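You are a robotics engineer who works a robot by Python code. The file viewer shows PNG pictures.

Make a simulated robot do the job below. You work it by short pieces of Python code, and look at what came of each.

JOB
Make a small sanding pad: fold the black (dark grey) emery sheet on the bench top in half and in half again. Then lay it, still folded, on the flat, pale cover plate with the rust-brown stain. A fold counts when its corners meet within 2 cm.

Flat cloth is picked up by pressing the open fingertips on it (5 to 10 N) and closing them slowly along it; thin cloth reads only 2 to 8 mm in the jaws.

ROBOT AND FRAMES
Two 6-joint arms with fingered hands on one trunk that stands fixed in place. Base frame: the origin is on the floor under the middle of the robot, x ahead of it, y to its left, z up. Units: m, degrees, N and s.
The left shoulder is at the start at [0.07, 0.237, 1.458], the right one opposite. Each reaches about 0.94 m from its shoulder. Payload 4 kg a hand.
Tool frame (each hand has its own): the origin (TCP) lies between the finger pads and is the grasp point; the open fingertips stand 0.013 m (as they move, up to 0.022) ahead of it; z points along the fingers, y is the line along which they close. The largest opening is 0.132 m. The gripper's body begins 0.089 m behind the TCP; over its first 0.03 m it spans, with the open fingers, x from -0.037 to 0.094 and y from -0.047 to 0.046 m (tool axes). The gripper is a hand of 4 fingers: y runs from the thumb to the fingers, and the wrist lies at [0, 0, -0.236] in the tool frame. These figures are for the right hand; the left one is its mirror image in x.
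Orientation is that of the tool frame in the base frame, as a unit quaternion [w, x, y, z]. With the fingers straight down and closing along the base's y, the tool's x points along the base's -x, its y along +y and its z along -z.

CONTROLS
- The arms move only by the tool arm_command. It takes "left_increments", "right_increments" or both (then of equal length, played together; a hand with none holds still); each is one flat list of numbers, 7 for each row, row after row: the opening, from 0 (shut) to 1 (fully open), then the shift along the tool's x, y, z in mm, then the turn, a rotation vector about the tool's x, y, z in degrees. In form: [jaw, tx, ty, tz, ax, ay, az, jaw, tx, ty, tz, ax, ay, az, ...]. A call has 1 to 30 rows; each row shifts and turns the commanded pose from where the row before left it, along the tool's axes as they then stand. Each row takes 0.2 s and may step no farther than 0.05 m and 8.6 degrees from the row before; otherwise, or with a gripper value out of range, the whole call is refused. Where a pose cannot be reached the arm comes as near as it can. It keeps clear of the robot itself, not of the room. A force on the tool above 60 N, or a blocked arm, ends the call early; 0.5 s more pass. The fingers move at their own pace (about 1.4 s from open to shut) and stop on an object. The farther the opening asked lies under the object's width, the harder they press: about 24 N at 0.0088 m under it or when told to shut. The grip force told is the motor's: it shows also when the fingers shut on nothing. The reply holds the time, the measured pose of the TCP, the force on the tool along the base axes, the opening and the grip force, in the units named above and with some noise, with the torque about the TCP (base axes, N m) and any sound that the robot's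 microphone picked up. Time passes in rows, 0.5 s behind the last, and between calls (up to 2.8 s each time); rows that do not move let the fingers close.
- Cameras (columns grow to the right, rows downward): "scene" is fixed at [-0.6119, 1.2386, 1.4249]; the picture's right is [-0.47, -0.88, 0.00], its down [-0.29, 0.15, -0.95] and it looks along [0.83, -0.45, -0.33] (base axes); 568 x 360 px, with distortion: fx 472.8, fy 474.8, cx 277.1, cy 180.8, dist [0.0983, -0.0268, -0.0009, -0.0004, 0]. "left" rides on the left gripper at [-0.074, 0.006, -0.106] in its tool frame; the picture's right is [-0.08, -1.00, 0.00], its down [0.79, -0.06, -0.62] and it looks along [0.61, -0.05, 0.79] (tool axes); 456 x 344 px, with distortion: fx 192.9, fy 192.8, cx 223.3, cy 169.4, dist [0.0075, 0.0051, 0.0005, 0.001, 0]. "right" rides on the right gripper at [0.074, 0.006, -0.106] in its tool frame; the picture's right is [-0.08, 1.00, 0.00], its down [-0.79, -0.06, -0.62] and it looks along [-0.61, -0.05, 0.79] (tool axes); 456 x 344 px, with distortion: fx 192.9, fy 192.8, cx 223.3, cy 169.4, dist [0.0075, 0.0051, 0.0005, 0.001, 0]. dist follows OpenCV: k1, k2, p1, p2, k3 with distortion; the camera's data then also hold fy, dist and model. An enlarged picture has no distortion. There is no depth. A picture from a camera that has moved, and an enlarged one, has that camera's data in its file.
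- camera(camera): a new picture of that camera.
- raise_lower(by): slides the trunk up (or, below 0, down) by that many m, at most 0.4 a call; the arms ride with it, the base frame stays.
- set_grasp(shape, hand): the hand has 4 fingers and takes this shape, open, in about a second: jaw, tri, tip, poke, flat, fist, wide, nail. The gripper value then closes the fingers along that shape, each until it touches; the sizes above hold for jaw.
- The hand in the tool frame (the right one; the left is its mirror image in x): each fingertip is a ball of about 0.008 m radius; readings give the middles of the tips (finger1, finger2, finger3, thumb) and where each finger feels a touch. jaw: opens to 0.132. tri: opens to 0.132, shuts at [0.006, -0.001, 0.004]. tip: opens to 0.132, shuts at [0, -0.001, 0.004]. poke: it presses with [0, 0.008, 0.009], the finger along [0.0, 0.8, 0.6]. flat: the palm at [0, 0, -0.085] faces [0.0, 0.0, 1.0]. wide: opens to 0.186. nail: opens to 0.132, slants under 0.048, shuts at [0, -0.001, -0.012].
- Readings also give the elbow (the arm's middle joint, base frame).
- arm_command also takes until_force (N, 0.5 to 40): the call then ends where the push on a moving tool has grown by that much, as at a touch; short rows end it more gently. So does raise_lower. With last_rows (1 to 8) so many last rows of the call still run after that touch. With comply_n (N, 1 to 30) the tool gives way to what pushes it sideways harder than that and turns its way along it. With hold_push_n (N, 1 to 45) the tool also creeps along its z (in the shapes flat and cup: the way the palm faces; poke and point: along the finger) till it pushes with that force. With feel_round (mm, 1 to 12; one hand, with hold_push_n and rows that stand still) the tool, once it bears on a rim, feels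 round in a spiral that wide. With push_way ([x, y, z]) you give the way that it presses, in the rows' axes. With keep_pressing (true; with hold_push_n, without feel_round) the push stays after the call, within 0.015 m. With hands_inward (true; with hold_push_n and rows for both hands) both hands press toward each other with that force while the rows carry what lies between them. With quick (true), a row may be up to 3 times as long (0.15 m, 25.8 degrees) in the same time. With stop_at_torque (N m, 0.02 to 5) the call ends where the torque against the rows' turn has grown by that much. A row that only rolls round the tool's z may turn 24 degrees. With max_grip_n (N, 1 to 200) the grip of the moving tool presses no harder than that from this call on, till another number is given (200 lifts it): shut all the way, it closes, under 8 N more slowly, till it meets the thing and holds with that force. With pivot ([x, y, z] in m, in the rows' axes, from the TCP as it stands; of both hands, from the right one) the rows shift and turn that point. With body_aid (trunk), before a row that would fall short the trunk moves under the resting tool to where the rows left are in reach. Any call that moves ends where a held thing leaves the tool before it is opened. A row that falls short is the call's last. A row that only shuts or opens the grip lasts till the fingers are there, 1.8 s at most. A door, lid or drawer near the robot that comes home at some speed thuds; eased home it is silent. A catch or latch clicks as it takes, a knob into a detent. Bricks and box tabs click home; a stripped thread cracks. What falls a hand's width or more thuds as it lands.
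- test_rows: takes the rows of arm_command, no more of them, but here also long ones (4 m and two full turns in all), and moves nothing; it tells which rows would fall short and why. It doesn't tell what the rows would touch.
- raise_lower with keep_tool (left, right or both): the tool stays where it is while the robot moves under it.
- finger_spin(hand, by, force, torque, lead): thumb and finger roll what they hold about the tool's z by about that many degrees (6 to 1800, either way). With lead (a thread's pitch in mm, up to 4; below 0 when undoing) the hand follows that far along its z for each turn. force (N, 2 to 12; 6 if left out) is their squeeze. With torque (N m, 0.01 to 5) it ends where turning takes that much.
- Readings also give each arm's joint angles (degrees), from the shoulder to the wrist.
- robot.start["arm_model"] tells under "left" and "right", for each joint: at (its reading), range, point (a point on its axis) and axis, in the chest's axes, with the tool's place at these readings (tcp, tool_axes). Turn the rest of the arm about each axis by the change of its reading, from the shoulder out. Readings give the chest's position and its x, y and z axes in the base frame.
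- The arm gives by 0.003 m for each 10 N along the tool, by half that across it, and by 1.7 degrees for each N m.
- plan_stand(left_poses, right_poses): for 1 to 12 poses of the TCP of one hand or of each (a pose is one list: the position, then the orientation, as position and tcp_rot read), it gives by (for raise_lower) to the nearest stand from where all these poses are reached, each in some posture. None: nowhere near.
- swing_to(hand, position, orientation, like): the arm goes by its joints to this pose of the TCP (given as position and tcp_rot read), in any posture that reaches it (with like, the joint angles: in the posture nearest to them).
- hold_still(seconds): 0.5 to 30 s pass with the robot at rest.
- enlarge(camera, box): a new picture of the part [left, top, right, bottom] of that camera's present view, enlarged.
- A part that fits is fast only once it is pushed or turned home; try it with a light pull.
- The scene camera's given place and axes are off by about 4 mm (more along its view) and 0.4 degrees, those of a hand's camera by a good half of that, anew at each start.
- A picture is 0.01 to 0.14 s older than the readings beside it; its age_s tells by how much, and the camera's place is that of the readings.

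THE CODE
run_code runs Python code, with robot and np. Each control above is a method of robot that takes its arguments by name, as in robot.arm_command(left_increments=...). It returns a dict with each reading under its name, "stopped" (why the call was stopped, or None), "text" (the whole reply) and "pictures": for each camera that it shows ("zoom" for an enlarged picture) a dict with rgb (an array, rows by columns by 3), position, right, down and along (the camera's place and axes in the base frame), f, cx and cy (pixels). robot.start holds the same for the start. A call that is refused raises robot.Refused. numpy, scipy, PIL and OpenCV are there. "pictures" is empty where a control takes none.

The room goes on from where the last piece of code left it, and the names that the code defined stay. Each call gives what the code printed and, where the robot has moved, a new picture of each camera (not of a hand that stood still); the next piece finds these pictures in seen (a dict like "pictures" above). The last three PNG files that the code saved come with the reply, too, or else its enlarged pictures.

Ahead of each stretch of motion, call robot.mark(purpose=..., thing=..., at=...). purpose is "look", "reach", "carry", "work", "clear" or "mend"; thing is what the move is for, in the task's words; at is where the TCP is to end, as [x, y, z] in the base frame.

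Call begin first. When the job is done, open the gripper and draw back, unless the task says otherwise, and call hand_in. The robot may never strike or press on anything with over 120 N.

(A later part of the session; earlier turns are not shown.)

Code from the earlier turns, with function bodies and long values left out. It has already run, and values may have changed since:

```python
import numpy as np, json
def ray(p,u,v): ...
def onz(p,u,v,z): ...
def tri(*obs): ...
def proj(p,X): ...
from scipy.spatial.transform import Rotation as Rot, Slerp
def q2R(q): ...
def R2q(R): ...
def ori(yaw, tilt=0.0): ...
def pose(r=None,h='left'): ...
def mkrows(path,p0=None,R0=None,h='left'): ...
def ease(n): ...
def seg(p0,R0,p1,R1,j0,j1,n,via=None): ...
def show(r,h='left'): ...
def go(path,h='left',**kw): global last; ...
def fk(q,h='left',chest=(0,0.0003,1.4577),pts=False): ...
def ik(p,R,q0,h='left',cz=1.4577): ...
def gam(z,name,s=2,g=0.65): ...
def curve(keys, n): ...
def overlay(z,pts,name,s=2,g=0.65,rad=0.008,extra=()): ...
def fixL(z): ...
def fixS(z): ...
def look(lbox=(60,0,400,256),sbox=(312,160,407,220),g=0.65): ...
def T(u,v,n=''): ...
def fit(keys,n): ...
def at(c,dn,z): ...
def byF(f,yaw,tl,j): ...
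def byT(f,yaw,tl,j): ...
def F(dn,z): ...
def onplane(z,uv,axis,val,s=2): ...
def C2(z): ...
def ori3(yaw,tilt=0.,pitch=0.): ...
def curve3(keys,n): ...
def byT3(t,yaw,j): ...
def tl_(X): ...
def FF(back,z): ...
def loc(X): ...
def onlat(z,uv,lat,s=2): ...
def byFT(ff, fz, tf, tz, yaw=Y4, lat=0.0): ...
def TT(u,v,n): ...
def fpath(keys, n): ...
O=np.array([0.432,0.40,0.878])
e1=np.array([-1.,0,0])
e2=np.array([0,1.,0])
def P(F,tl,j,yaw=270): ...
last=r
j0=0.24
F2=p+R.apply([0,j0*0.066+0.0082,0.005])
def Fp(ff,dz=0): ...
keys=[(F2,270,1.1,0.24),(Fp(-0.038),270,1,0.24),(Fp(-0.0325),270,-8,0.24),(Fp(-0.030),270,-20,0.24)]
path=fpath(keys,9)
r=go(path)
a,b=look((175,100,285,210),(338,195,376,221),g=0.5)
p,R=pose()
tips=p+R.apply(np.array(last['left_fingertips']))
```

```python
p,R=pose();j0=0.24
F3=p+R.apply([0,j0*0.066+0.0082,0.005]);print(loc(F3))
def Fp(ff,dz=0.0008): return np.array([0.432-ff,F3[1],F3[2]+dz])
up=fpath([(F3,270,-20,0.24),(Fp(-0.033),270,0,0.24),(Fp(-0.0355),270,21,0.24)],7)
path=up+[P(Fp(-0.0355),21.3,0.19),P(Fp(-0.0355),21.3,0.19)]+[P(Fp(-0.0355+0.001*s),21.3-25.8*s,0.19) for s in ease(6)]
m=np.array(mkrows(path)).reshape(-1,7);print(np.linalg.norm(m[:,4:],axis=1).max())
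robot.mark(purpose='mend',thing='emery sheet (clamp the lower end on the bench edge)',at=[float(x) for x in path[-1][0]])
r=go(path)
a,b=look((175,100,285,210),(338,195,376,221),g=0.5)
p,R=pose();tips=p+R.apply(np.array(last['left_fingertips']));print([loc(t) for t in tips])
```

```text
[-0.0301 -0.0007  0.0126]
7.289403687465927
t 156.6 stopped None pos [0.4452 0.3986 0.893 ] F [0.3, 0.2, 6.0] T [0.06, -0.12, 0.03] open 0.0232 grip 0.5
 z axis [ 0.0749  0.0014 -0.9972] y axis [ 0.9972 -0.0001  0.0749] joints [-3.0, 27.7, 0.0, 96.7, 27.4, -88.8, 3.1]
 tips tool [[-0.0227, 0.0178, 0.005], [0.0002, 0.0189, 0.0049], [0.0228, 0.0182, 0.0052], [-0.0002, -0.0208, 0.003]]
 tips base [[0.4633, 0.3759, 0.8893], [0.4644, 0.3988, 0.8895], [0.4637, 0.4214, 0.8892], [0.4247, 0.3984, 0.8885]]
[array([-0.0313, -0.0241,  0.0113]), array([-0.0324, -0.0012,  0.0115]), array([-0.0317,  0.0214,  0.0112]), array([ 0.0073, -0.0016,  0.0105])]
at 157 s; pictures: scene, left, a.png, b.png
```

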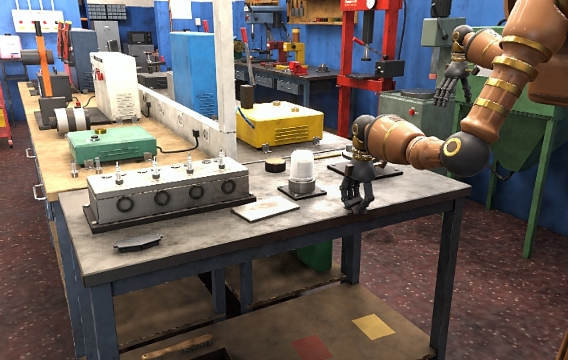

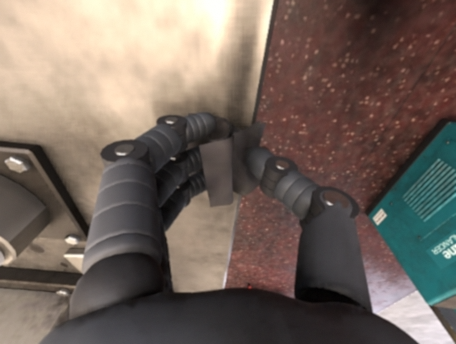

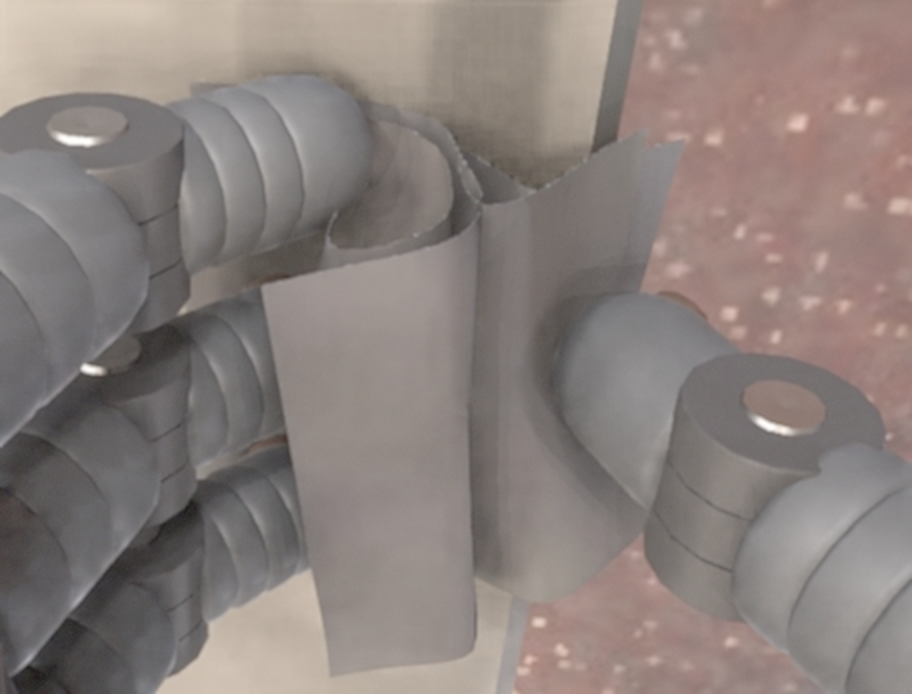

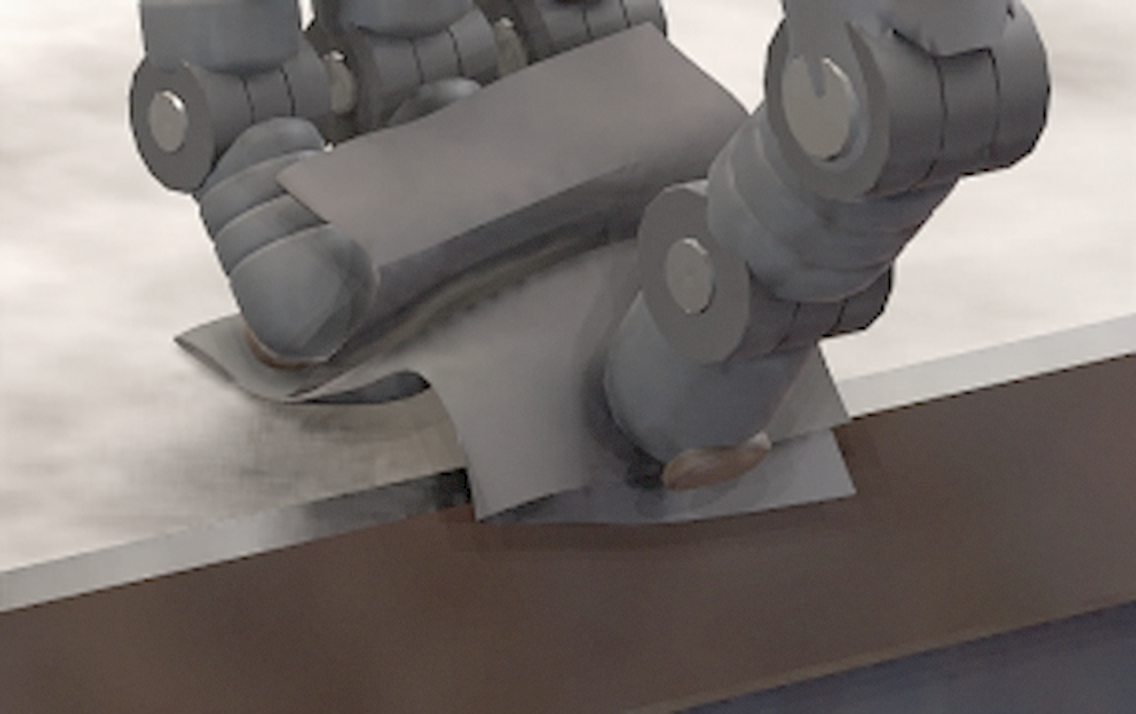

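```python
LAT=-0.0012
def PT(tf,tz,tl,j,lat=None):
    lat=LAT if lat is None else lat
    return (byT(O+e1*tf+e2*lat+np.array([0,0,tz]),270,tl,j),ori(270,tl),j)
p,R=pose();T0=loc(p+R.apply([0,-0.19*0.066-0.0095,0.0035]));T0[2]=(p+R.apply([0,-0.19*0.066-0.0095,0.0035]))[2]-0.878;print(T0)
tf,tz=T0[0],T0[2]
path=[PT(tf-0.024*s,tz+0.0005,-4.3,0.19) for s in ease(5)]
tf-=0.024
path+=[PT(tf,tz-0.0015,-8,0.19),PT(tf,tz-0.0028,-13,0.19)]
path+=[PT(tf,tz-0.0028,-13+3*s,0.19+0.23*s) for s in (0.33,0.66,1,1)]
path+=[PT(tf+0.004*s,tz-0.0028+0.04*s,-10+12*s,0.42) for s in ease(5)]
robot.mark(purpose='mend',thing='emery sheet (let go to take it anew)',at=[float(x) for x in path[-1][0]])
r=go(path)
a,b=look((150,70,300,200),(328,188,370,218),g=0.5)
p,R=pose();tips=p+R.apply(np.array(last['left_fingertips']));print([loc(t) for t in tips])
```

```text
[ 0.0085 -0.0014  0.0099]
t 160.3 stopped None pos [0.4812 0.3993 0.925 ] F [-0.6, 0.2, -0.1] T [0.0, 0.01, -0.02] open 0.0549 grip 0.1
 z axis [-0.0339 -0.0001 -0.9994] y axis [ 0.9994  0.0057 -0.0339] joints [8.0, 24.8, 0.0, 90.4, 24.9, -100.3, 0.6]
 tips tool [[-0.0226, 0.0364, 0.0061], [-0.0002, 0.0359, 0.0047], [0.0238, 0.036, 0.0045], [-0.0005, -0.0374, 0.004]]
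 tips base [[0.5175, 0.3769, 0.9177], [0.5169, 0.3993, 0.9191], [0.5169, 0.4233, 0.9193], [0.4437, 0.3986, 0.9223]]
[array([-0.0855, -0.0231,  0.0397]), array([-0.0849, -0.0007,  0.0411]), array([-0.0849,  0.0233,  0.0413]), array([-0.0117, -0.0014,  0.0443])]
at 160 s; pictures: scene, left, a.png, b.png
```

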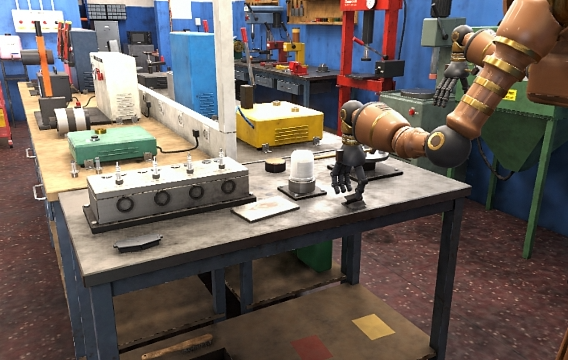

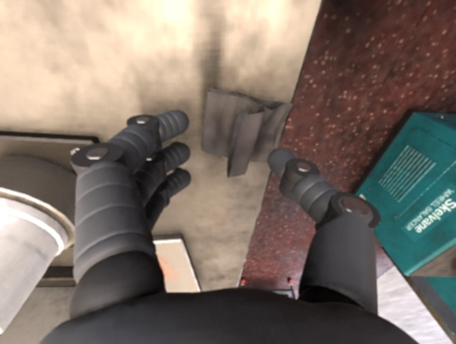

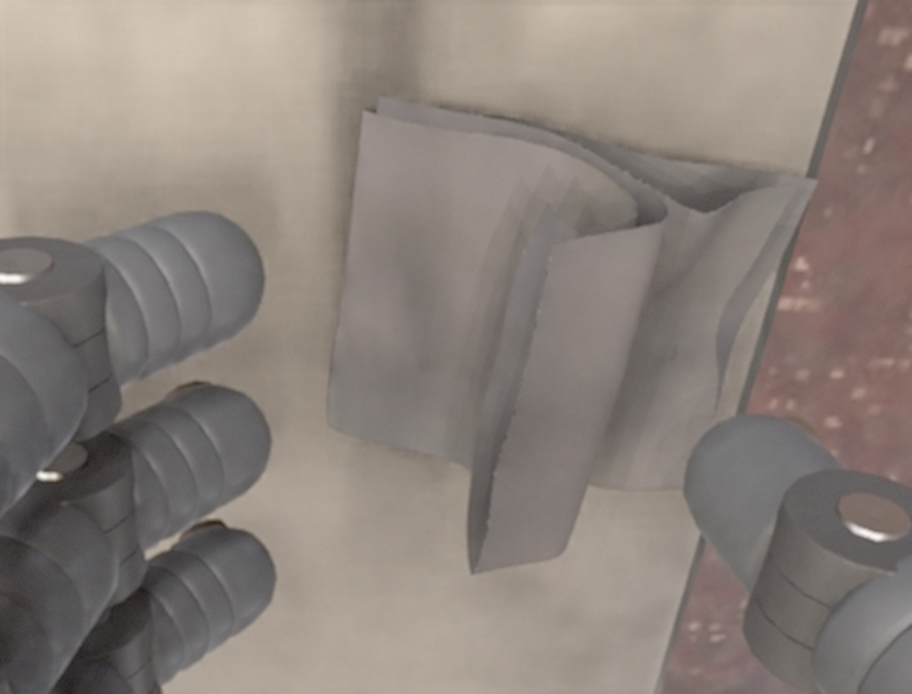

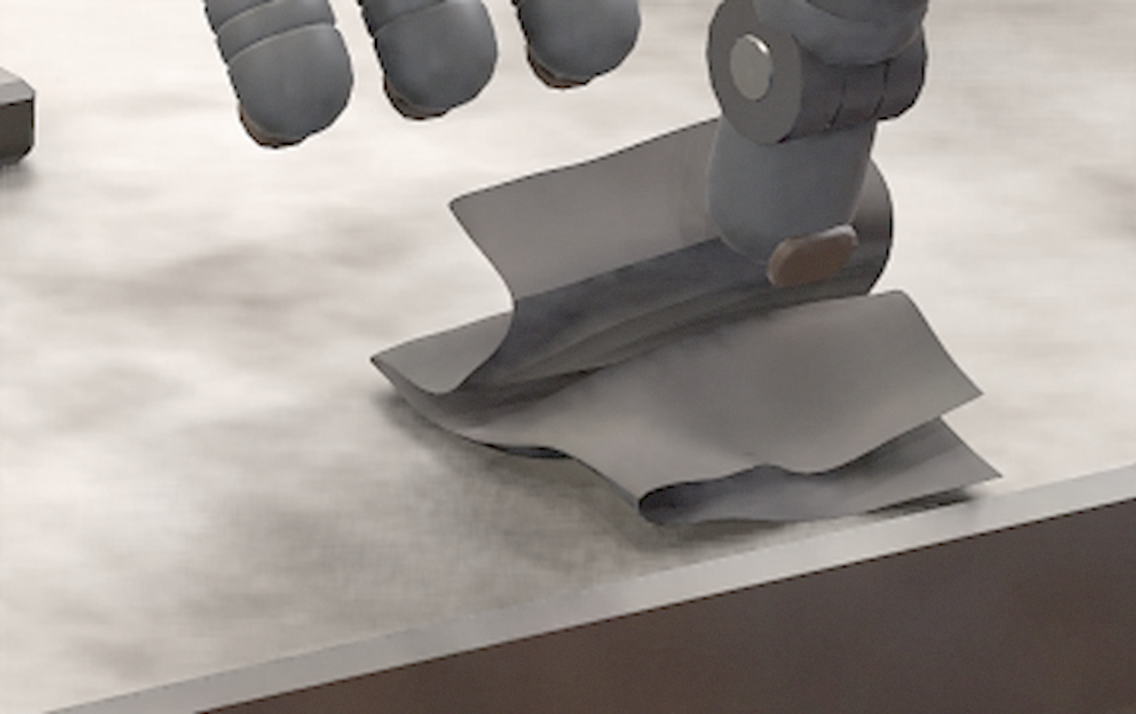

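```python
a,b=look((195,80,305,185),(338,195,370,216),g=0.5)
```

```text
at 160 s; pictures: a.png, b.png
```

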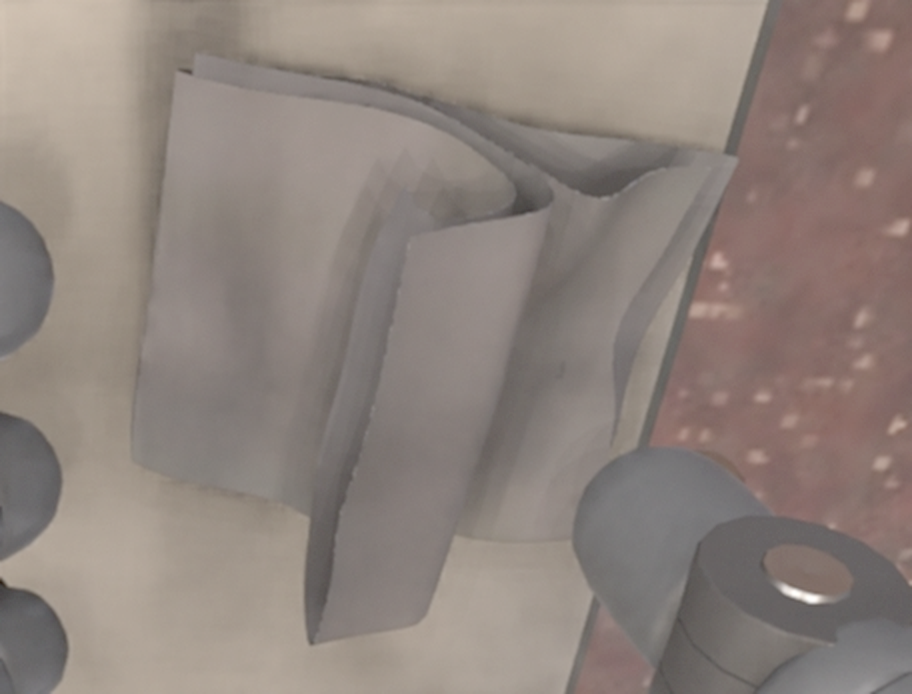

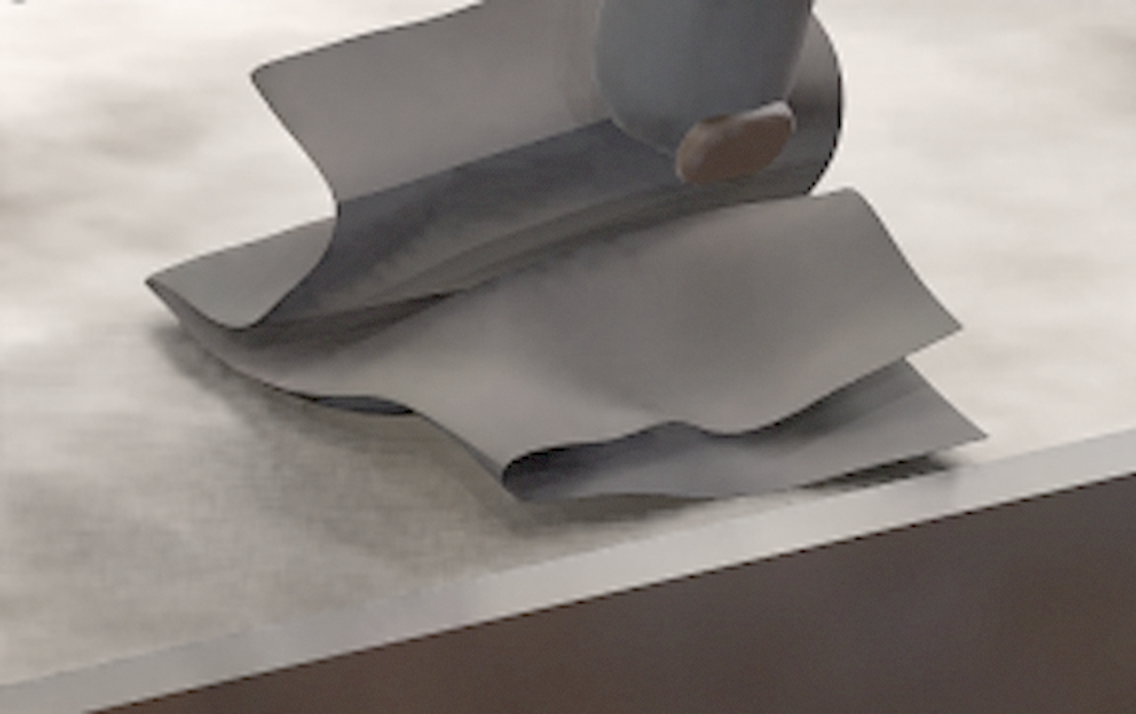

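```python
TT((133,458),(147,281),'crease spine')
TT((312,644),(252,75),'foot tip spine')
TT((426,621),(339,205),'up hinge spine')
TT((737,157),(987,436),'low L corner')
TT((722,158),(962,327),'low R corner?')
TT((603,196),(853,187),'low R hinge open')
TT((551,203),(842,85),'up R hinge open')
print('N spine',onlat(b,(240,328),0.031),'low tip spine',onlat(b,(510,485),0.032),'low hinge sp',onlat(b,(405,400),0.032))
for n,uv in dict(crL=(177,71),crR=(197,54),upRc=(409,238),upLc=(408,190),upLh=(514,192),NL=(410,113)).items():
    print(n,[onlat(a,uv,l).tolist() for l in (-0.021,-0.023,-0.025)])
print('edge',onz(a,(728+.5)/2-.5,(150+.5)/2-.5,0.878),onz(a,(575+.5)/2-.5,(650+.5)/2-.5,0.878))
```

```text
crease spine [0.5031 0.4186 0.8811] loc [-0.0711  0.0186  0.0031] err 0.0009
foot tip spine [0.4795 0.4246 0.9116] loc [-0.0475  0.0246  0.0336] err 0.001
up hinge spine [0.464  0.4258 0.9041] loc [-0.032   0.0258  0.0261] err 0.0005
low L corner [0.4327 0.3716 0.8816] loc [-0.0007 -0.0284  0.0036] err 0.0007
low R corner? [0.4386 0.3696 0.8903] loc [-0.0066 -0.0304  0.0123] err 0.0015
low R hinge open [0.4538 0.3715 0.8995] loc [-0.0218 -0.0285  0.0215] err 0.0014
up R hinge open [0.4608 0.3691 0.9073] loc [-0.0288 -0.0309  0.0293] err 0.0005
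N spine [-0.0404  0.031   0.0119] low tip spine [0.0036 0.032  0.012 ] low hinge sp [-0.0129  0.032   0.0146]
crL [[-0.0672, -0.021, -0.0403], [-0.0671, -0.023, -0.0333], [-0.0669, -0.025, -0.0264]]
crR [[-0.0645, -0.021, -0.0496], [-0.0645, -0.023, -0.0423], [-0.0644, -0.025, -0.0351]]
upRc [[-0.0396, -0.021, 0.0153], [-0.0404, -0.023, 0.0202], [-0.0413, -0.025, 0.0251]]
upLc [[-0.038, -0.021, 0.0005], [-0.0389, -0.023, 0.0059], [-0.0399, -0.025, 0.0114]]
upLh [[-0.0246, -0.021, -0.0015], [-0.026, -0.023, 0.004], [-0.0274, -0.025, 0.0096]]
NL [[-0.0344, -0.021, -0.0293], [-0.0354, -0.023, -0.0228], [-0.0365, -0.025, -0.0162]]
edge [0.4321 0.3715 0.878 ] [0.4324 0.451  0.878 ]
at 160 s; pictures: none, as the robot has not moved
```

```python
print('DIP j.42',onplane(a,(808,572),0,-0.0105))
zl=fixL(robot.camera(camera='left')['pictures']['left'])
for n,uv in dict(d42=(303,168),p42=(353,205),d19=(280,165),p19=(340,197),d24=(287,166),p24=(342,200)).items():
    print(n,onplane(zl,uv,0,-0.0105,s=1).round(4))
zr=robot.camera(camera='right')['pictures']['right'];gam(zr,'c.png',g=0.6)
```

```text
DIP j.42 [-0.0105 -0.0426 -0.0135]
d42 [-0.0105 -0.042  -0.015 ]
p42 [-0.0105 -0.0571 -0.0423]
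d19 [-0.0105 -0.0286 -0.0135]
p19 [-0.0105 -0.0532 -0.0374]
d24 [-0.0105 -0.0327 -0.014 ]
p24 [-0.0105 -0.0532 -0.0394]
at 160 s; pictures: c.png
```

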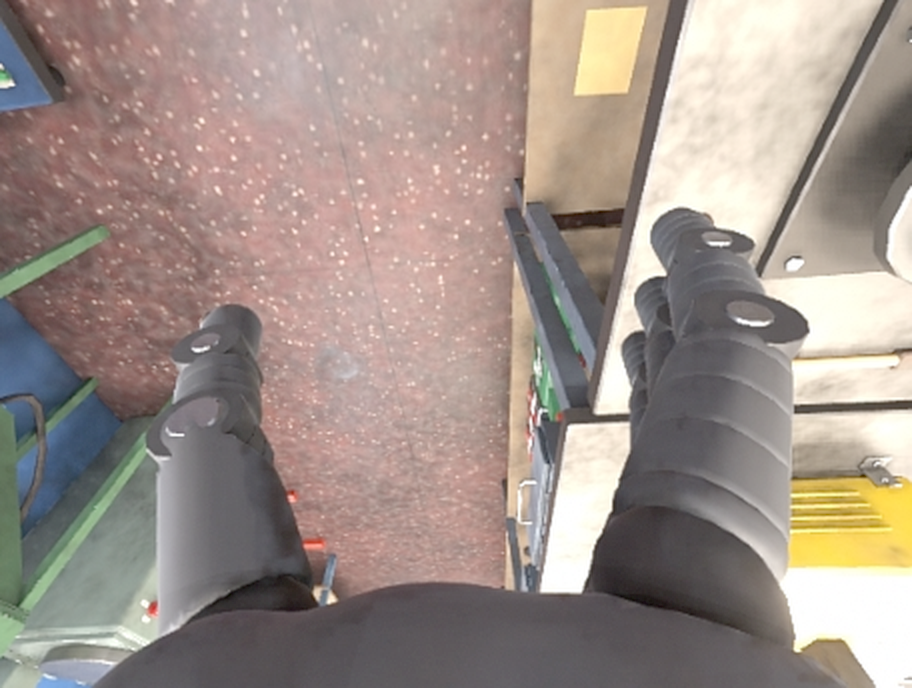

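```python
def Z(z,uv,h,s=2): return loc(onz(z,(uv[0]+.5)/s-.5,(uv[1]+.5)/s-.5,0.878+h))
for h in (0.003,0.006,0.009):
    print(h,'crL',Z(a,(177,71),h),'crS',Z(a,(133,458),h),'crMid',Z(a,(150,280),h))
for h in (0.026,0.030,0.034): print(h,'Ltip mid',Z(a,(335,410),h),'Rtip mid',Z(a,(372,410),h+0.005))
print('right thumb');pR=np.array(last['right_position']);RR=Rot.from_quat(np.roll(last['right_tcp_rot'],-1))
for uv in ((102.5,172),(96,208)):
    o,d=ray(zr,*uv);o=RR.inv().apply(o-pR);d=RR.inv().apply(d);print(o+d*(0.0105-o[0])/d[0])
gam(zl,'c.png',g=0.6)
print(onz(zl,97,138,0.890),onz(zl,20,160,0.897))
```

```text
0.003 crL [-0.0664 -0.0335  0.003 ] crS [-0.0705  0.0178  0.003 ] crMid [-0.0688 -0.0083  0.003 ]
0.006 crL [-0.0663 -0.0344  0.006 ] crS [-0.0704  0.0159  0.006 ] crMid [-0.0687 -0.0097  0.006 ]
0.009 crL [-0.0662 -0.0352  0.009 ] crS [-0.0702  0.014   0.009 ] crMid [-0.0686 -0.011   0.009 ]
0.026 Ltip mid [-0.0468 -0.0046  0.026 ] Rtip mid [-0.0435 -0.0078  0.031 ]
0.03 Ltip mid [-0.0473 -0.0069  0.03  ] Rtip mid [-0.0441 -0.01    0.035 ]
0.034 Ltip mid [-0.0479 -0.0092  0.034 ] Rtip mid [-0.0448 -0.0123  0.039 ]
right thumb
[ 0.0105 -0.0663 -0.0187]
[ 0.0105 -0.0554 -0.0459]
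[0.5843 0.4069 0.89  ] [0.6451 0.4272 0.897 ]
at 160 s; pictures: c.png
```

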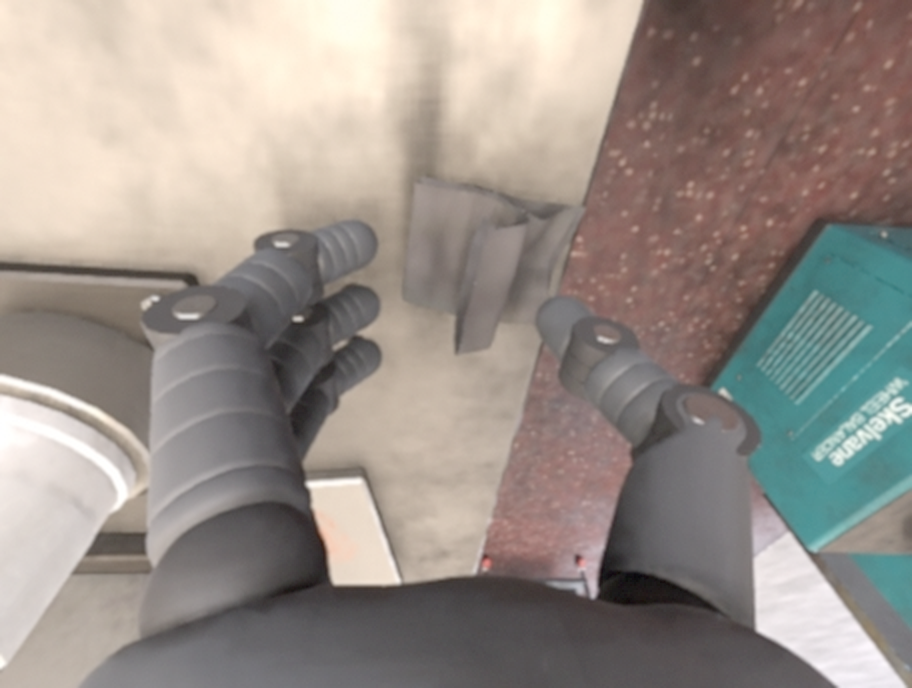

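```python
YW=264;C=np.array([-0.0687,-0.0088]);u=np.array([np.cos(np.radians(6)),np.sin(np.radians(6))])
def W(f,z): q=C+u*f;return O+e1*q[0]+e2*q[1]+np.array([0,0,z])
def tpath(keys,n):
    from scipy.interpolate import PchipInterpolator
    K=np.array([list(k[0])+[k[1],k[2],k[3]] for k in keys],float)
    d=np.linalg.norm(np.diff(K[:,:3],axis=0),axis=1)+0.0003*np.abs(np.diff(K[:,3]))+0.0004*np.abs(np.diff(K[:,4]))+0.02*np.abs(np.diff(K[:,5]))
    t=np.r_[0,np.cumsum(d)]/d.sum();f=PchipInterpolator(t,K,axis=0)
    return [(byT(v[:3],v[3],v[4],v[5]),ori(v[3],v[4]),float(np.clip(v[5],0,1))) for v in f(np.clip(ease(n),0,1))]
p,R=pose();Tn=p+R.apply([0,-0.42*0.066-0.0095,0.0035])
keys=[(Tn,270,2,0.42),(W(0.036,0.054),267,0,0.62),(W(0.008,0.051),264,-3,0.88),(W(0.004,0.033),264,-5,0.9),(W(0.010,0.022),264,-6,0.9)]
path=tpath(keys,11)+[(byT(W(f,z),YW,-6,0.9),ori(YW,-6),0.9) for f,z in ((0.0135,0.0195),(0.0155,0.016),(0.016,0.012),(0.016,0.0095))]
print(robot.test_rows(left_increments=mkrows(path))['text'])
robot.mark(purpose='mend',thing='emery sheet (thumb under the upper curl)',at=[float(x) for x in path[-1][0]])
r=go(path,max_grip_n=200)
a,b=look((250,95,400,215),(338,195,370,216),g=0.5)
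p,R=pose();tips=p+R.apply(np.array(last['left_fingertips']));print([loc(t) for t in tips])
```

```text
every row is in reach
left fingertips at the last pose, as now bent (base frame): [[0.585, 0.359, 0.896], [0.588, 0.382, 0.896], [0.59, 0.405, 0.896], [0.515, 0.39, 0.89]]
t 163.5 stopped None pos [0.5523 0.3849 0.9014] F [0.8, 0.0, 3.8] T [0.06, 0.32, -0.06] open 0.1174 grip 0.0
 z axis [ 0.0969 -0.0122 -0.9952] y axis [ 0.9896 -0.1054  0.0977] joints [15.1, 19.4, 0.0, 78.5, 19.8, -88.8, -9.9]
 tips tool [[-0.0233, 0.0676, 0.0049], [-0.0003, 0.0662, 0.0043], [0.0231, 0.0685, 0.006], [-0.0001, -0.0693, 0.0024]]
 tips base [[0.6172, 0.3545, 0.9032], [0.6182, 0.3776, 0.9036], [0.6231, 0.4006, 0.9021], [0.4839, 0.3921, 0.8922]]
[array([-0.1852, -0.0455,  0.0252]), array([-0.1862, -0.0224,  0.0256]), array([-0.1911,  0.0006,  0.0241]), array([-0.0519, -0.0079,  0.0142])]
at 163 s; pictures: scene, left, a.png, b.png
```

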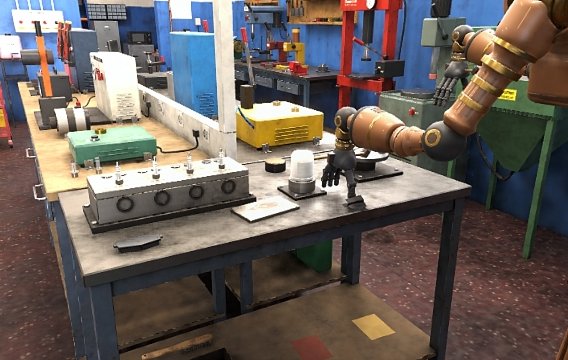

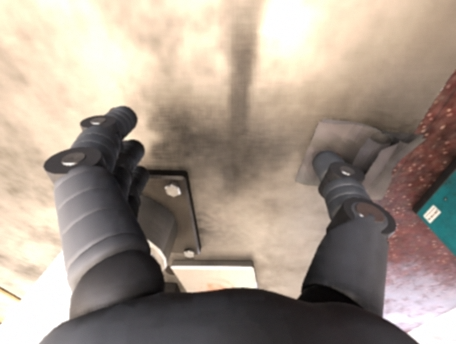

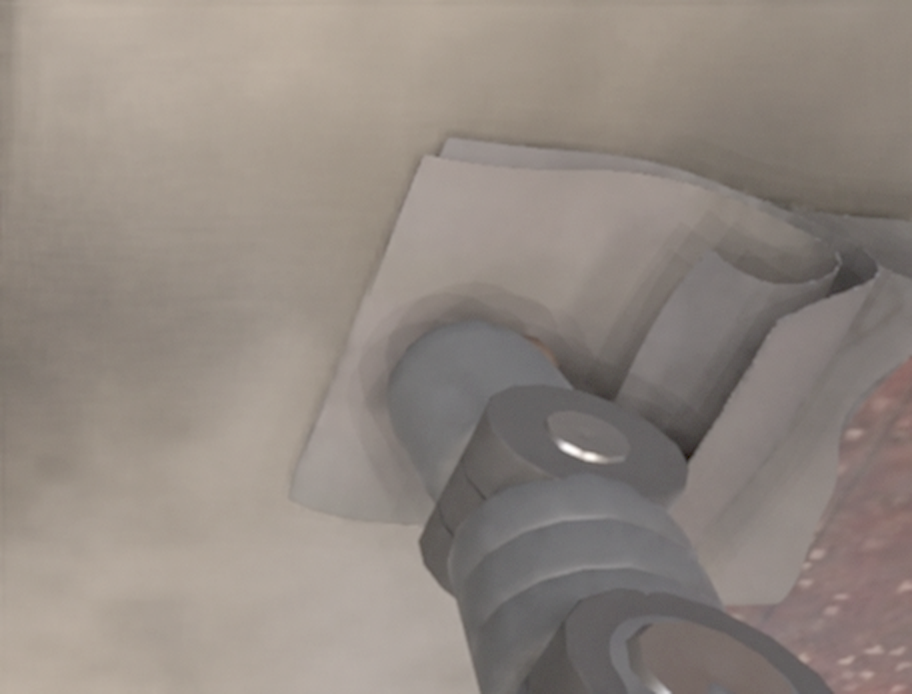

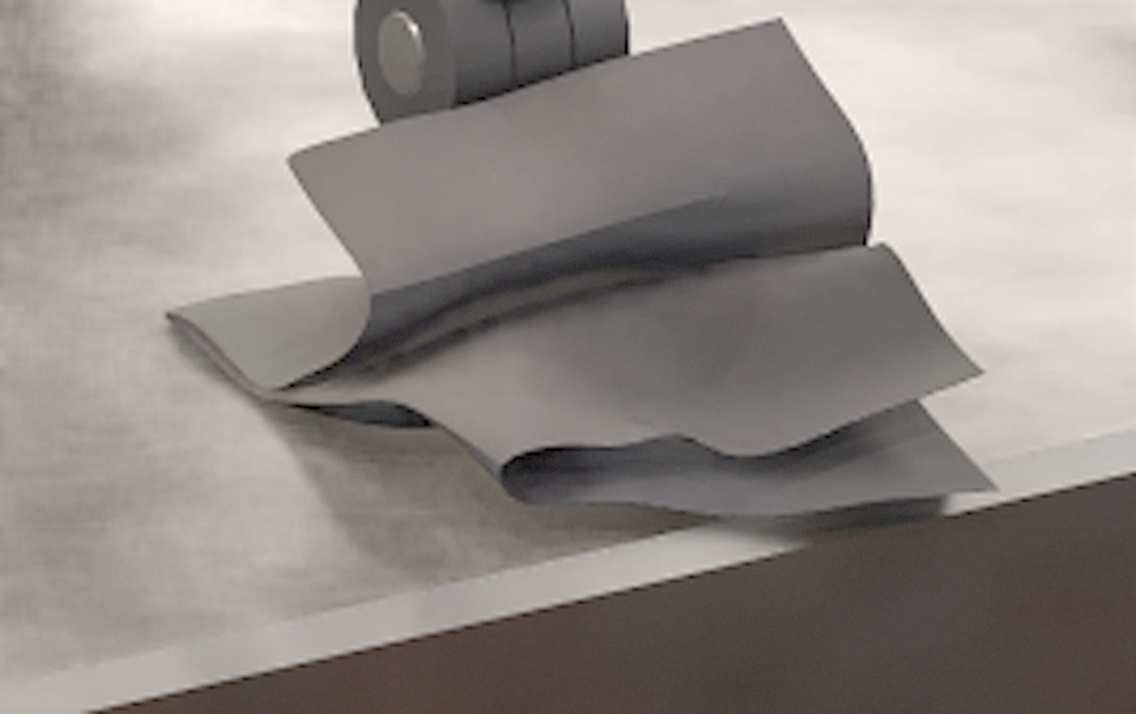

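```python
for h in (0.003,0.006):
    print(h,'crL',Z(a,(424,156),h),'crS',Z(a,(291,497),h),'crMid',Z(a,(350,335),h))
TT((291,497),(167,316),'crease spine')
TT((778,320),(780,18),'R corner')
TT((877,275),(868,185),'R hinge')
print('thumb by cam',Z(a,(470,395),0.013))
print('L corner',[onlat(a,(713,252),l) for l in (-0.031,-0.033)])
```

```text
0.003 crL [-0.064  -0.0352  0.003 ] crS [-0.0687  0.016   0.003 ] crMid [-0.0667 -0.0111  0.003 ]
0.006 crL [-0.0651 -0.0365  0.006 ] crS [-0.0697  0.0135  0.006 ] crMid [-0.0678 -0.013   0.006 ]
crease spine [0.5002 0.4185 0.8787] loc [-0.0682  0.0185  0.0007] err 0.0006
R corner [0.4724 0.368  0.9102] loc [-0.0404 -0.032   0.0322] err 0.0004
R hinge [0.4565 0.3692 0.8986] loc [-0.0245 -0.0308  0.0206] err 0.0001
thumb by cam [-0.0548 -0.0095  0.013 ]
L corner [array([-0.038 , -0.031 ,  0.0166]), array([-0.0405, -0.033 ,  0.0204])]
at 163 s; pictures: none, as the robot has not moved
```

```python
p,R=pose();Tn=p+R.apply([0,-0.9*0.066-0.0095,0.0035]);print(loc(Tn))
Tn=Tn+np.array([0,0,-0.0004])
sched=[(0.82,-5.8),(0.71,-5.8),(0.6,-6),(0.49,-6),(0.38,-7),(0.27,-9),(0.17,-11.5),(0.09,-15),(0.03,-17),(0.0,-18),(0.0,-18)]
path=[(byT(Tn,YW,tl,j),ori(YW,tl),j) for j,tl in sched]
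robot.mark(purpose='mend',thing='emery sheet (fingers onto the crease)',at=[float(x) for x in path[-1][0]])
r=go(path)
a,b=look((175,95,295,205),(336,194,370,217),g=0.5)
p,R=pose();tips=p+R.apply(np.array(last['left_fingertips']));print([loc(t) for t in tips])
```

```text
[-0.0525 -0.0079  0.0132]
t 166.1 stopped None pos [0.4905 0.3923 0.8968] F [-2.2, 0.5, 8.4] T [0.03, 0.15, 0.01] open 0.0077 grip 0.1
 z axis [ 0.3059 -0.0337 -0.9515] y axis [ 0.9457 -0.1047  0.3077] joints [-4.4, 27.9, 0.0, 96.8, 28.9, -73.8, -3.2]
 tips tool [[-0.0234, 0.0069, 0.0049], [-0.0005, 0.0062, 0.0049], [0.0224, 0.0091, 0.0044], [-0.0006, -0.0135, 0.0016]]
 tips base [[0.4959, 0.3682, 0.8943], [0.4978, 0.391, 0.894], [0.5029, 0.4135, 0.8954], [0.4782, 0.3931, 0.8911]]
[array([-0.0639, -0.0318,  0.0163]), array([-0.0658, -0.009 ,  0.016 ]), array([-0.0709,  0.0135,  0.0174]), array([-0.0462, -0.0069,  0.0131])]
at 166 s; pictures: scene, left, a.png, b.png
```

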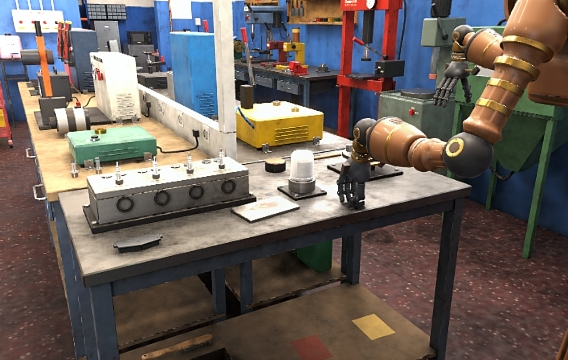

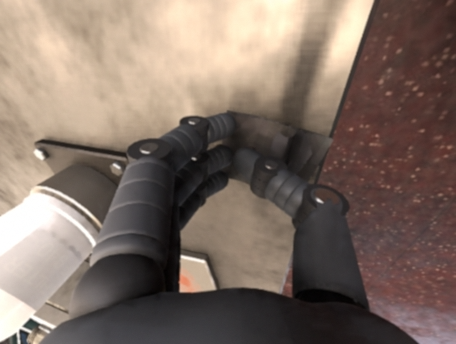

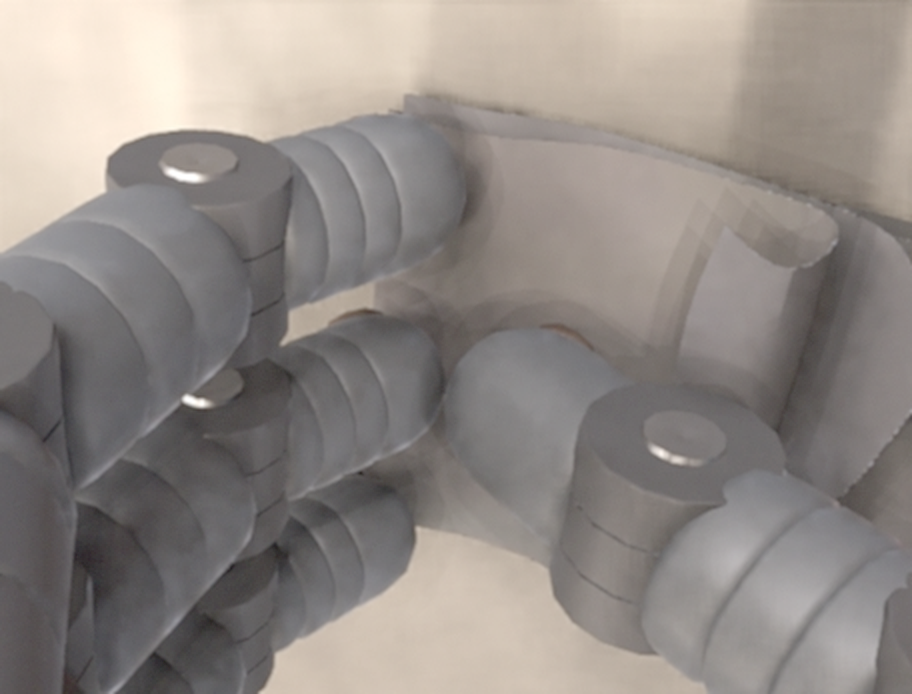

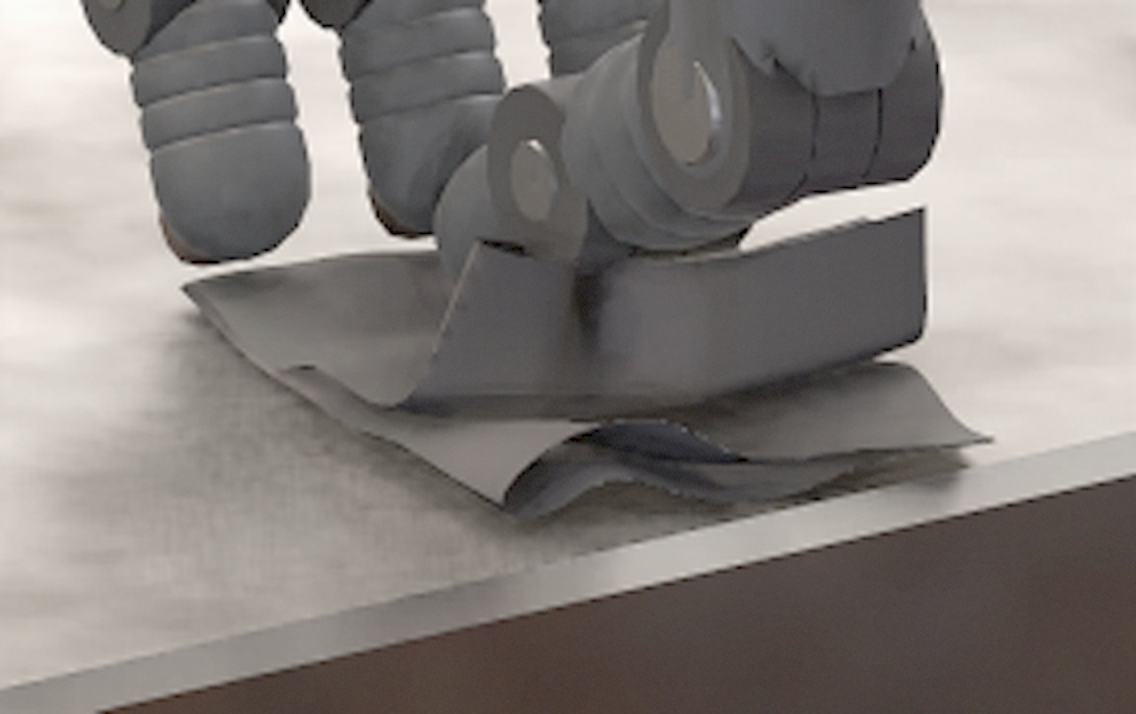

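```python
for h in (0.003,0.006):
    print(h,'crL',Z(a,(389,111),h),'crR',Z(a,(406,94),h),'crMid',Z(a,(375,300),h),'cr3',Z(a,(366,470),h),'spine',Z(a,(420,527),h),Z(a,(550,565),h))
print('crease spine b',onlat(b,(183,287),0.0165),onlat(b,(183,287),0.0185))
print('L corner',[onlat(a,(728,228),l) for l in (-0.030,-0.032)],'Lhinge',[onlat(a,(835,230),l) for l in (-0.030,-0.032)],'Lbulge',[Z(a,(680,350),h) for h in (0.008,0.012,0.016)])
print('spine hinge',onlat(b,(405,403),0.024),'spine tip',onlat(b,(482,242),0.024),'R corner',onlat(b,(925,208),-0.030),'R hinge',onlat(b,(920,338),-0.030))
print('f1 cam',Z(a,(385,195),0.0163),'f2 cam',Z(a,(365,390),0.016),'f3 cam',Z(a,(340,545),0.017),'th',Z(a,(528,405),0.013))
z=fixL(robot.enlarge(camera='left',box=[240,110,340,190])['pictures']['zoom']);gam(z,'c.png',g=0.45)
```

```text
0.003 crL [-0.0686 -0.0364  0.003 ] crR [-0.0667 -0.0383  0.003 ] crMid [-0.0709 -0.0139  0.003 ] cr3 [-0.0729  0.0108  0.003 ] spine [-0.0657  0.0186  0.003 ] [-0.0485  0.021   0.003 ]
0.006 crL [-0.0676 -0.0375  0.006 ] crR [-0.0658 -0.0394  0.006 ] crMid [-0.0698 -0.0156  0.006 ] cr3 [-0.0718  0.0085  0.006 ] spine [-0.0648  0.0161  0.006 ] [-0.048   0.0184  0.006 ]
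crease spine b [-0.0759  0.0165  0.0012] [-0.0732  0.0185  0.0025]
L corner [array([-0.0327, -0.03  ,  0.0088]), array([-0.0326, -0.032 ,  0.0133])] Lhinge [array([-0.023 , -0.03  ,  0.0068]), array([-0.0233, -0.032 ,  0.0113])] Lbulge [array([-0.0357, -0.0155,  0.008 ]), array([-0.0355, -0.0179,  0.012 ]), array([-0.0353, -0.0202,  0.016 ])]
spine hinge [-0.0288  0.024   0.007 ] spine tip [-0.0181  0.024   0.0275] R corner [-0.0186 -0.03    0.0209] R hinge [-0.0181 -0.03    0.0074]
f1 cam [-0.0648 -0.033   0.0163] f2 cam [-0.0678 -0.0101  0.016 ] f3 cam [-0.0715  0.0118  0.017 ] th [-0.0504 -0.0093  0.013 ]
at 166 s; pictures: c.png
```

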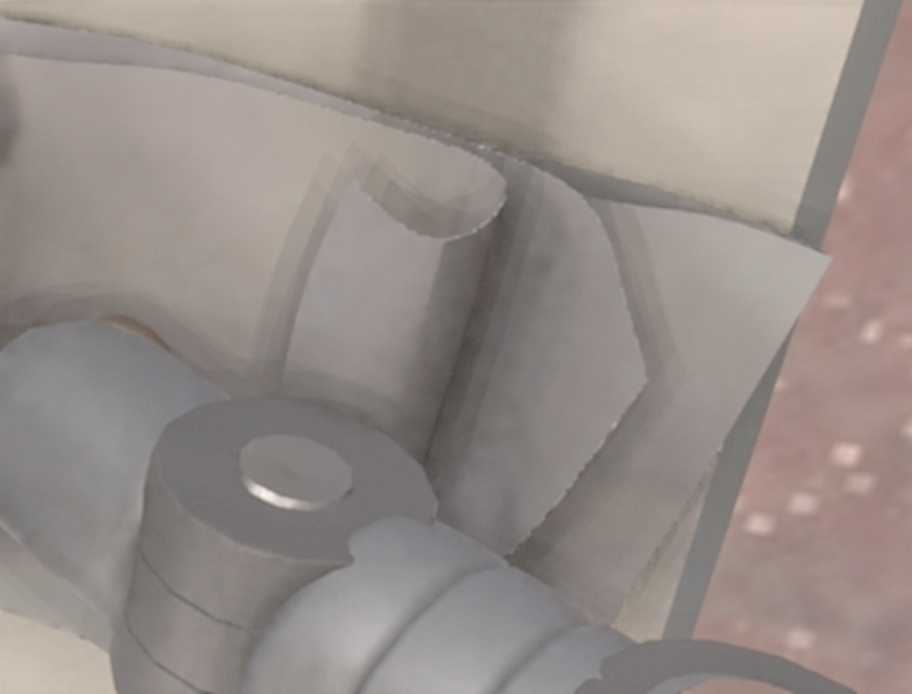

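```python
r=robot.hold_still(seconds=0.5);last=r;show(r)
p,R=pose();tips=p+R.apply(np.array(last['left_fingertips']));print([loc(t) for t in tips])
a,b=look((175,95,295,205),(336,194,370,217),g=0.5)
```

```text
t 166.7 stopped None pos [0.4906 0.3922 0.8971] F [-2.3, 0.1, 9.5] T [0.04, 0.1, -0.01] open 0.0001 grip 0.1
 z axis [ 0.3073 -0.0354 -0.9509] y axis [ 0.945  -0.1059  0.3093] joints [-4.5, 28.0, 0.0, 96.9, 28.9, -73.5, -3.2]
 tips tool [[-0.0223, 0.001, 0.0051], [-0.0005, 0.0036, 0.007], [0.0228, 0.0027, 0.0074], [0.0002, -0.0078, 0.0034]]
 tips base [[0.4906, 0.3698, 0.8926], [0.4961, 0.3911, 0.8916], [0.498, 0.4143, 0.8909], [0.4843, 0.3931, 0.8915]]
  left_mean force [-1.31, 0.79, 8.38]
  right_mean force [0.03, 0.08, -0.13]
[array([-0.0586, -0.0302,  0.0146]), array([-0.0641, -0.0089,  0.0136]), array([-0.066 ,  0.0143,  0.0129]), array([-0.0523, -0.0069,  0.0135])]
at 167 s; pictures: scene, a.png, b.png
```

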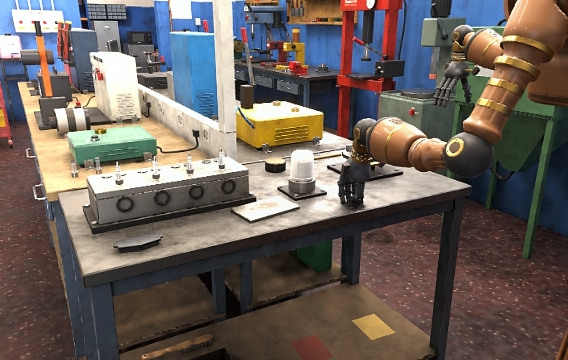

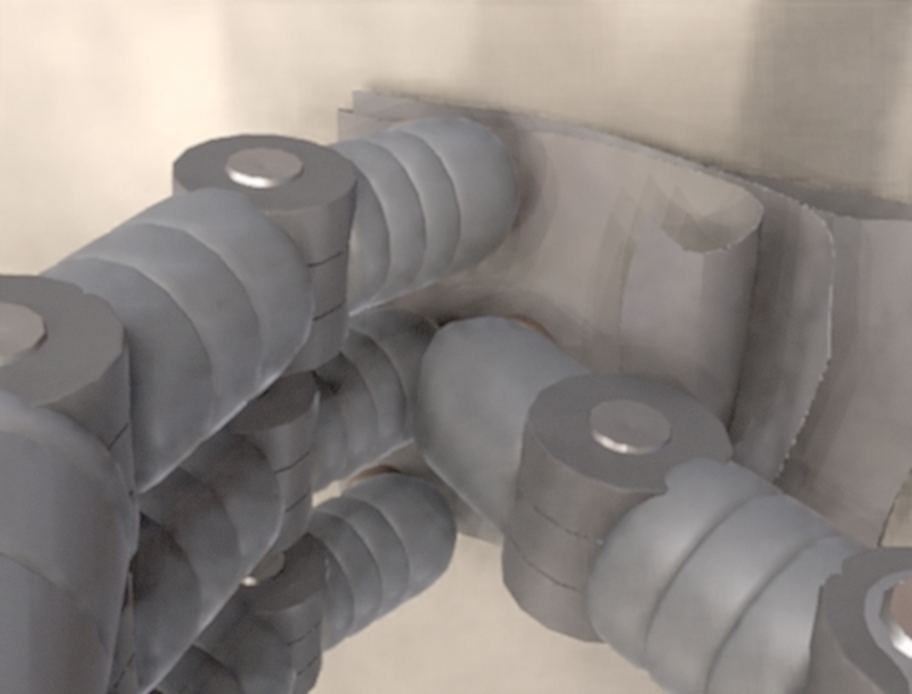

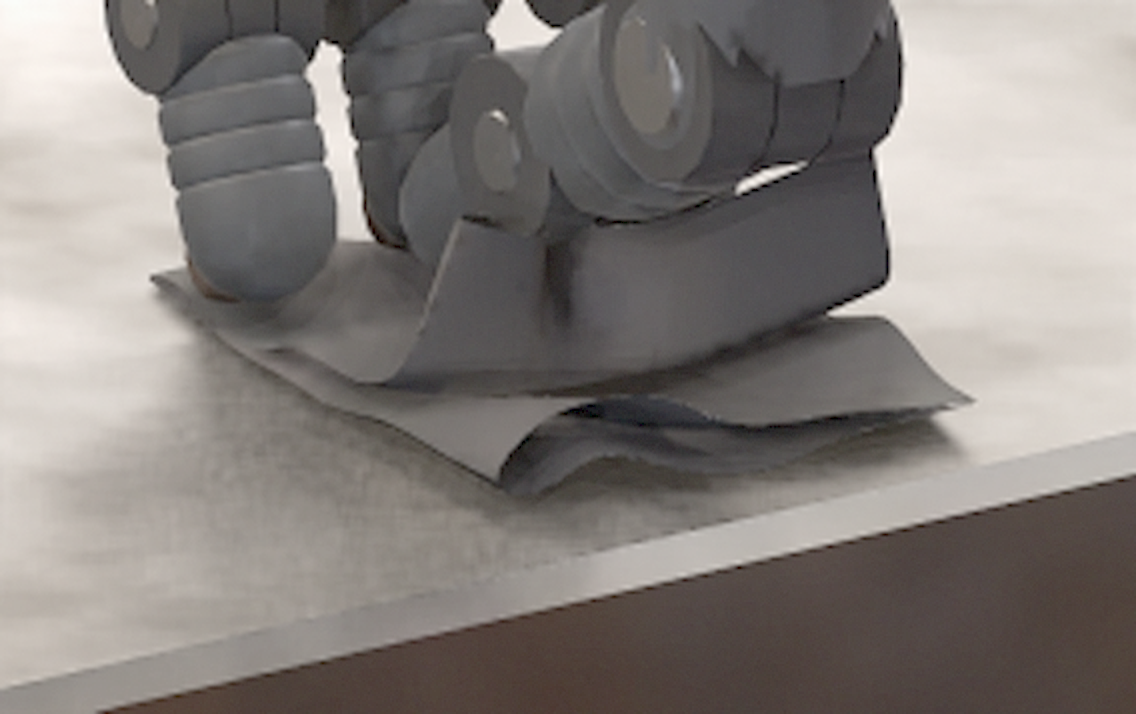

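```python
p,R=pose()
fw=np.array([0,0.0025,0.0065]);fo=np.array([0,0.0085,0.005])
Fw=p+R.apply(fw);print(loc(Fw))
def PF(F,yaw,tl,j,ft): Rr=ori(yaw,tl);return (np.array(F)-Rr.apply(ft),Rr,j)
Fa=Fw.copy();Fa[2]=0.878+0.0118
path=[PF(Fw+(Fa-Fw)*s,264,-18+19*s,0.0,fw) for s in (0.25,0.55,0.85,1.0)]
path+=[PF(Fa+e1*0.002,264,1,0.03,(fw+fo)/2),PF(Fa+e1*0.006,265,1,0.03,fo)]
path+=[PF(Fa+e1*(0.006+0.026*s),265+5*s,1,0.03,fo) for s in ease(5)]
robot.mark(purpose='mend',thing='emery sheet (pinned at the crease, to the bench edge)',at=[float(x) for x in path[-1][0]])
r=go(path)
a,b=look((175,95,295,205),(342,196,376,220),g=0.5)
p,R=pose();tips=p+R.apply(np.array(last['left_fingertips']));print([loc(t) for t in tips])
```

```text
[-0.063  -0.0083  0.0137]
t 169.8 stopped None pos [0.457  0.3906 0.8939] F [1.6, 0.1, 7.0] T [0.01, -0.07, -0.02] open 0.0038 grip 3.6
 z axis [-0.0071  0.0014 -1.    ] y axis [ 1.      0.0028 -0.0071] joints [2.6, 24.1, 0.0, 92.1, 24.1, -94.9, 1.0]
 tips tool [[-0.0231, 0.0056, 0.0037], [0.0006, 0.009, 0.004], [0.023, 0.006, 0.0027], [-0.0004, -0.0061, 0.0011]]
 tips base [[0.4626, 0.3675, 0.8901], [0.466, 0.3912, 0.8898], [0.4629, 0.4136, 0.8912], [0.4509, 0.3902, 0.8928]]
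[array([-0.0306, -0.0325,  0.0121]), array([-0.034 , -0.0088,  0.0118]), array([-0.0309,  0.0136,  0.0132]), array([-0.0189, -0.0098,  0.0148])]
at 170 s; pictures: scene, left, a.png, b.png
```

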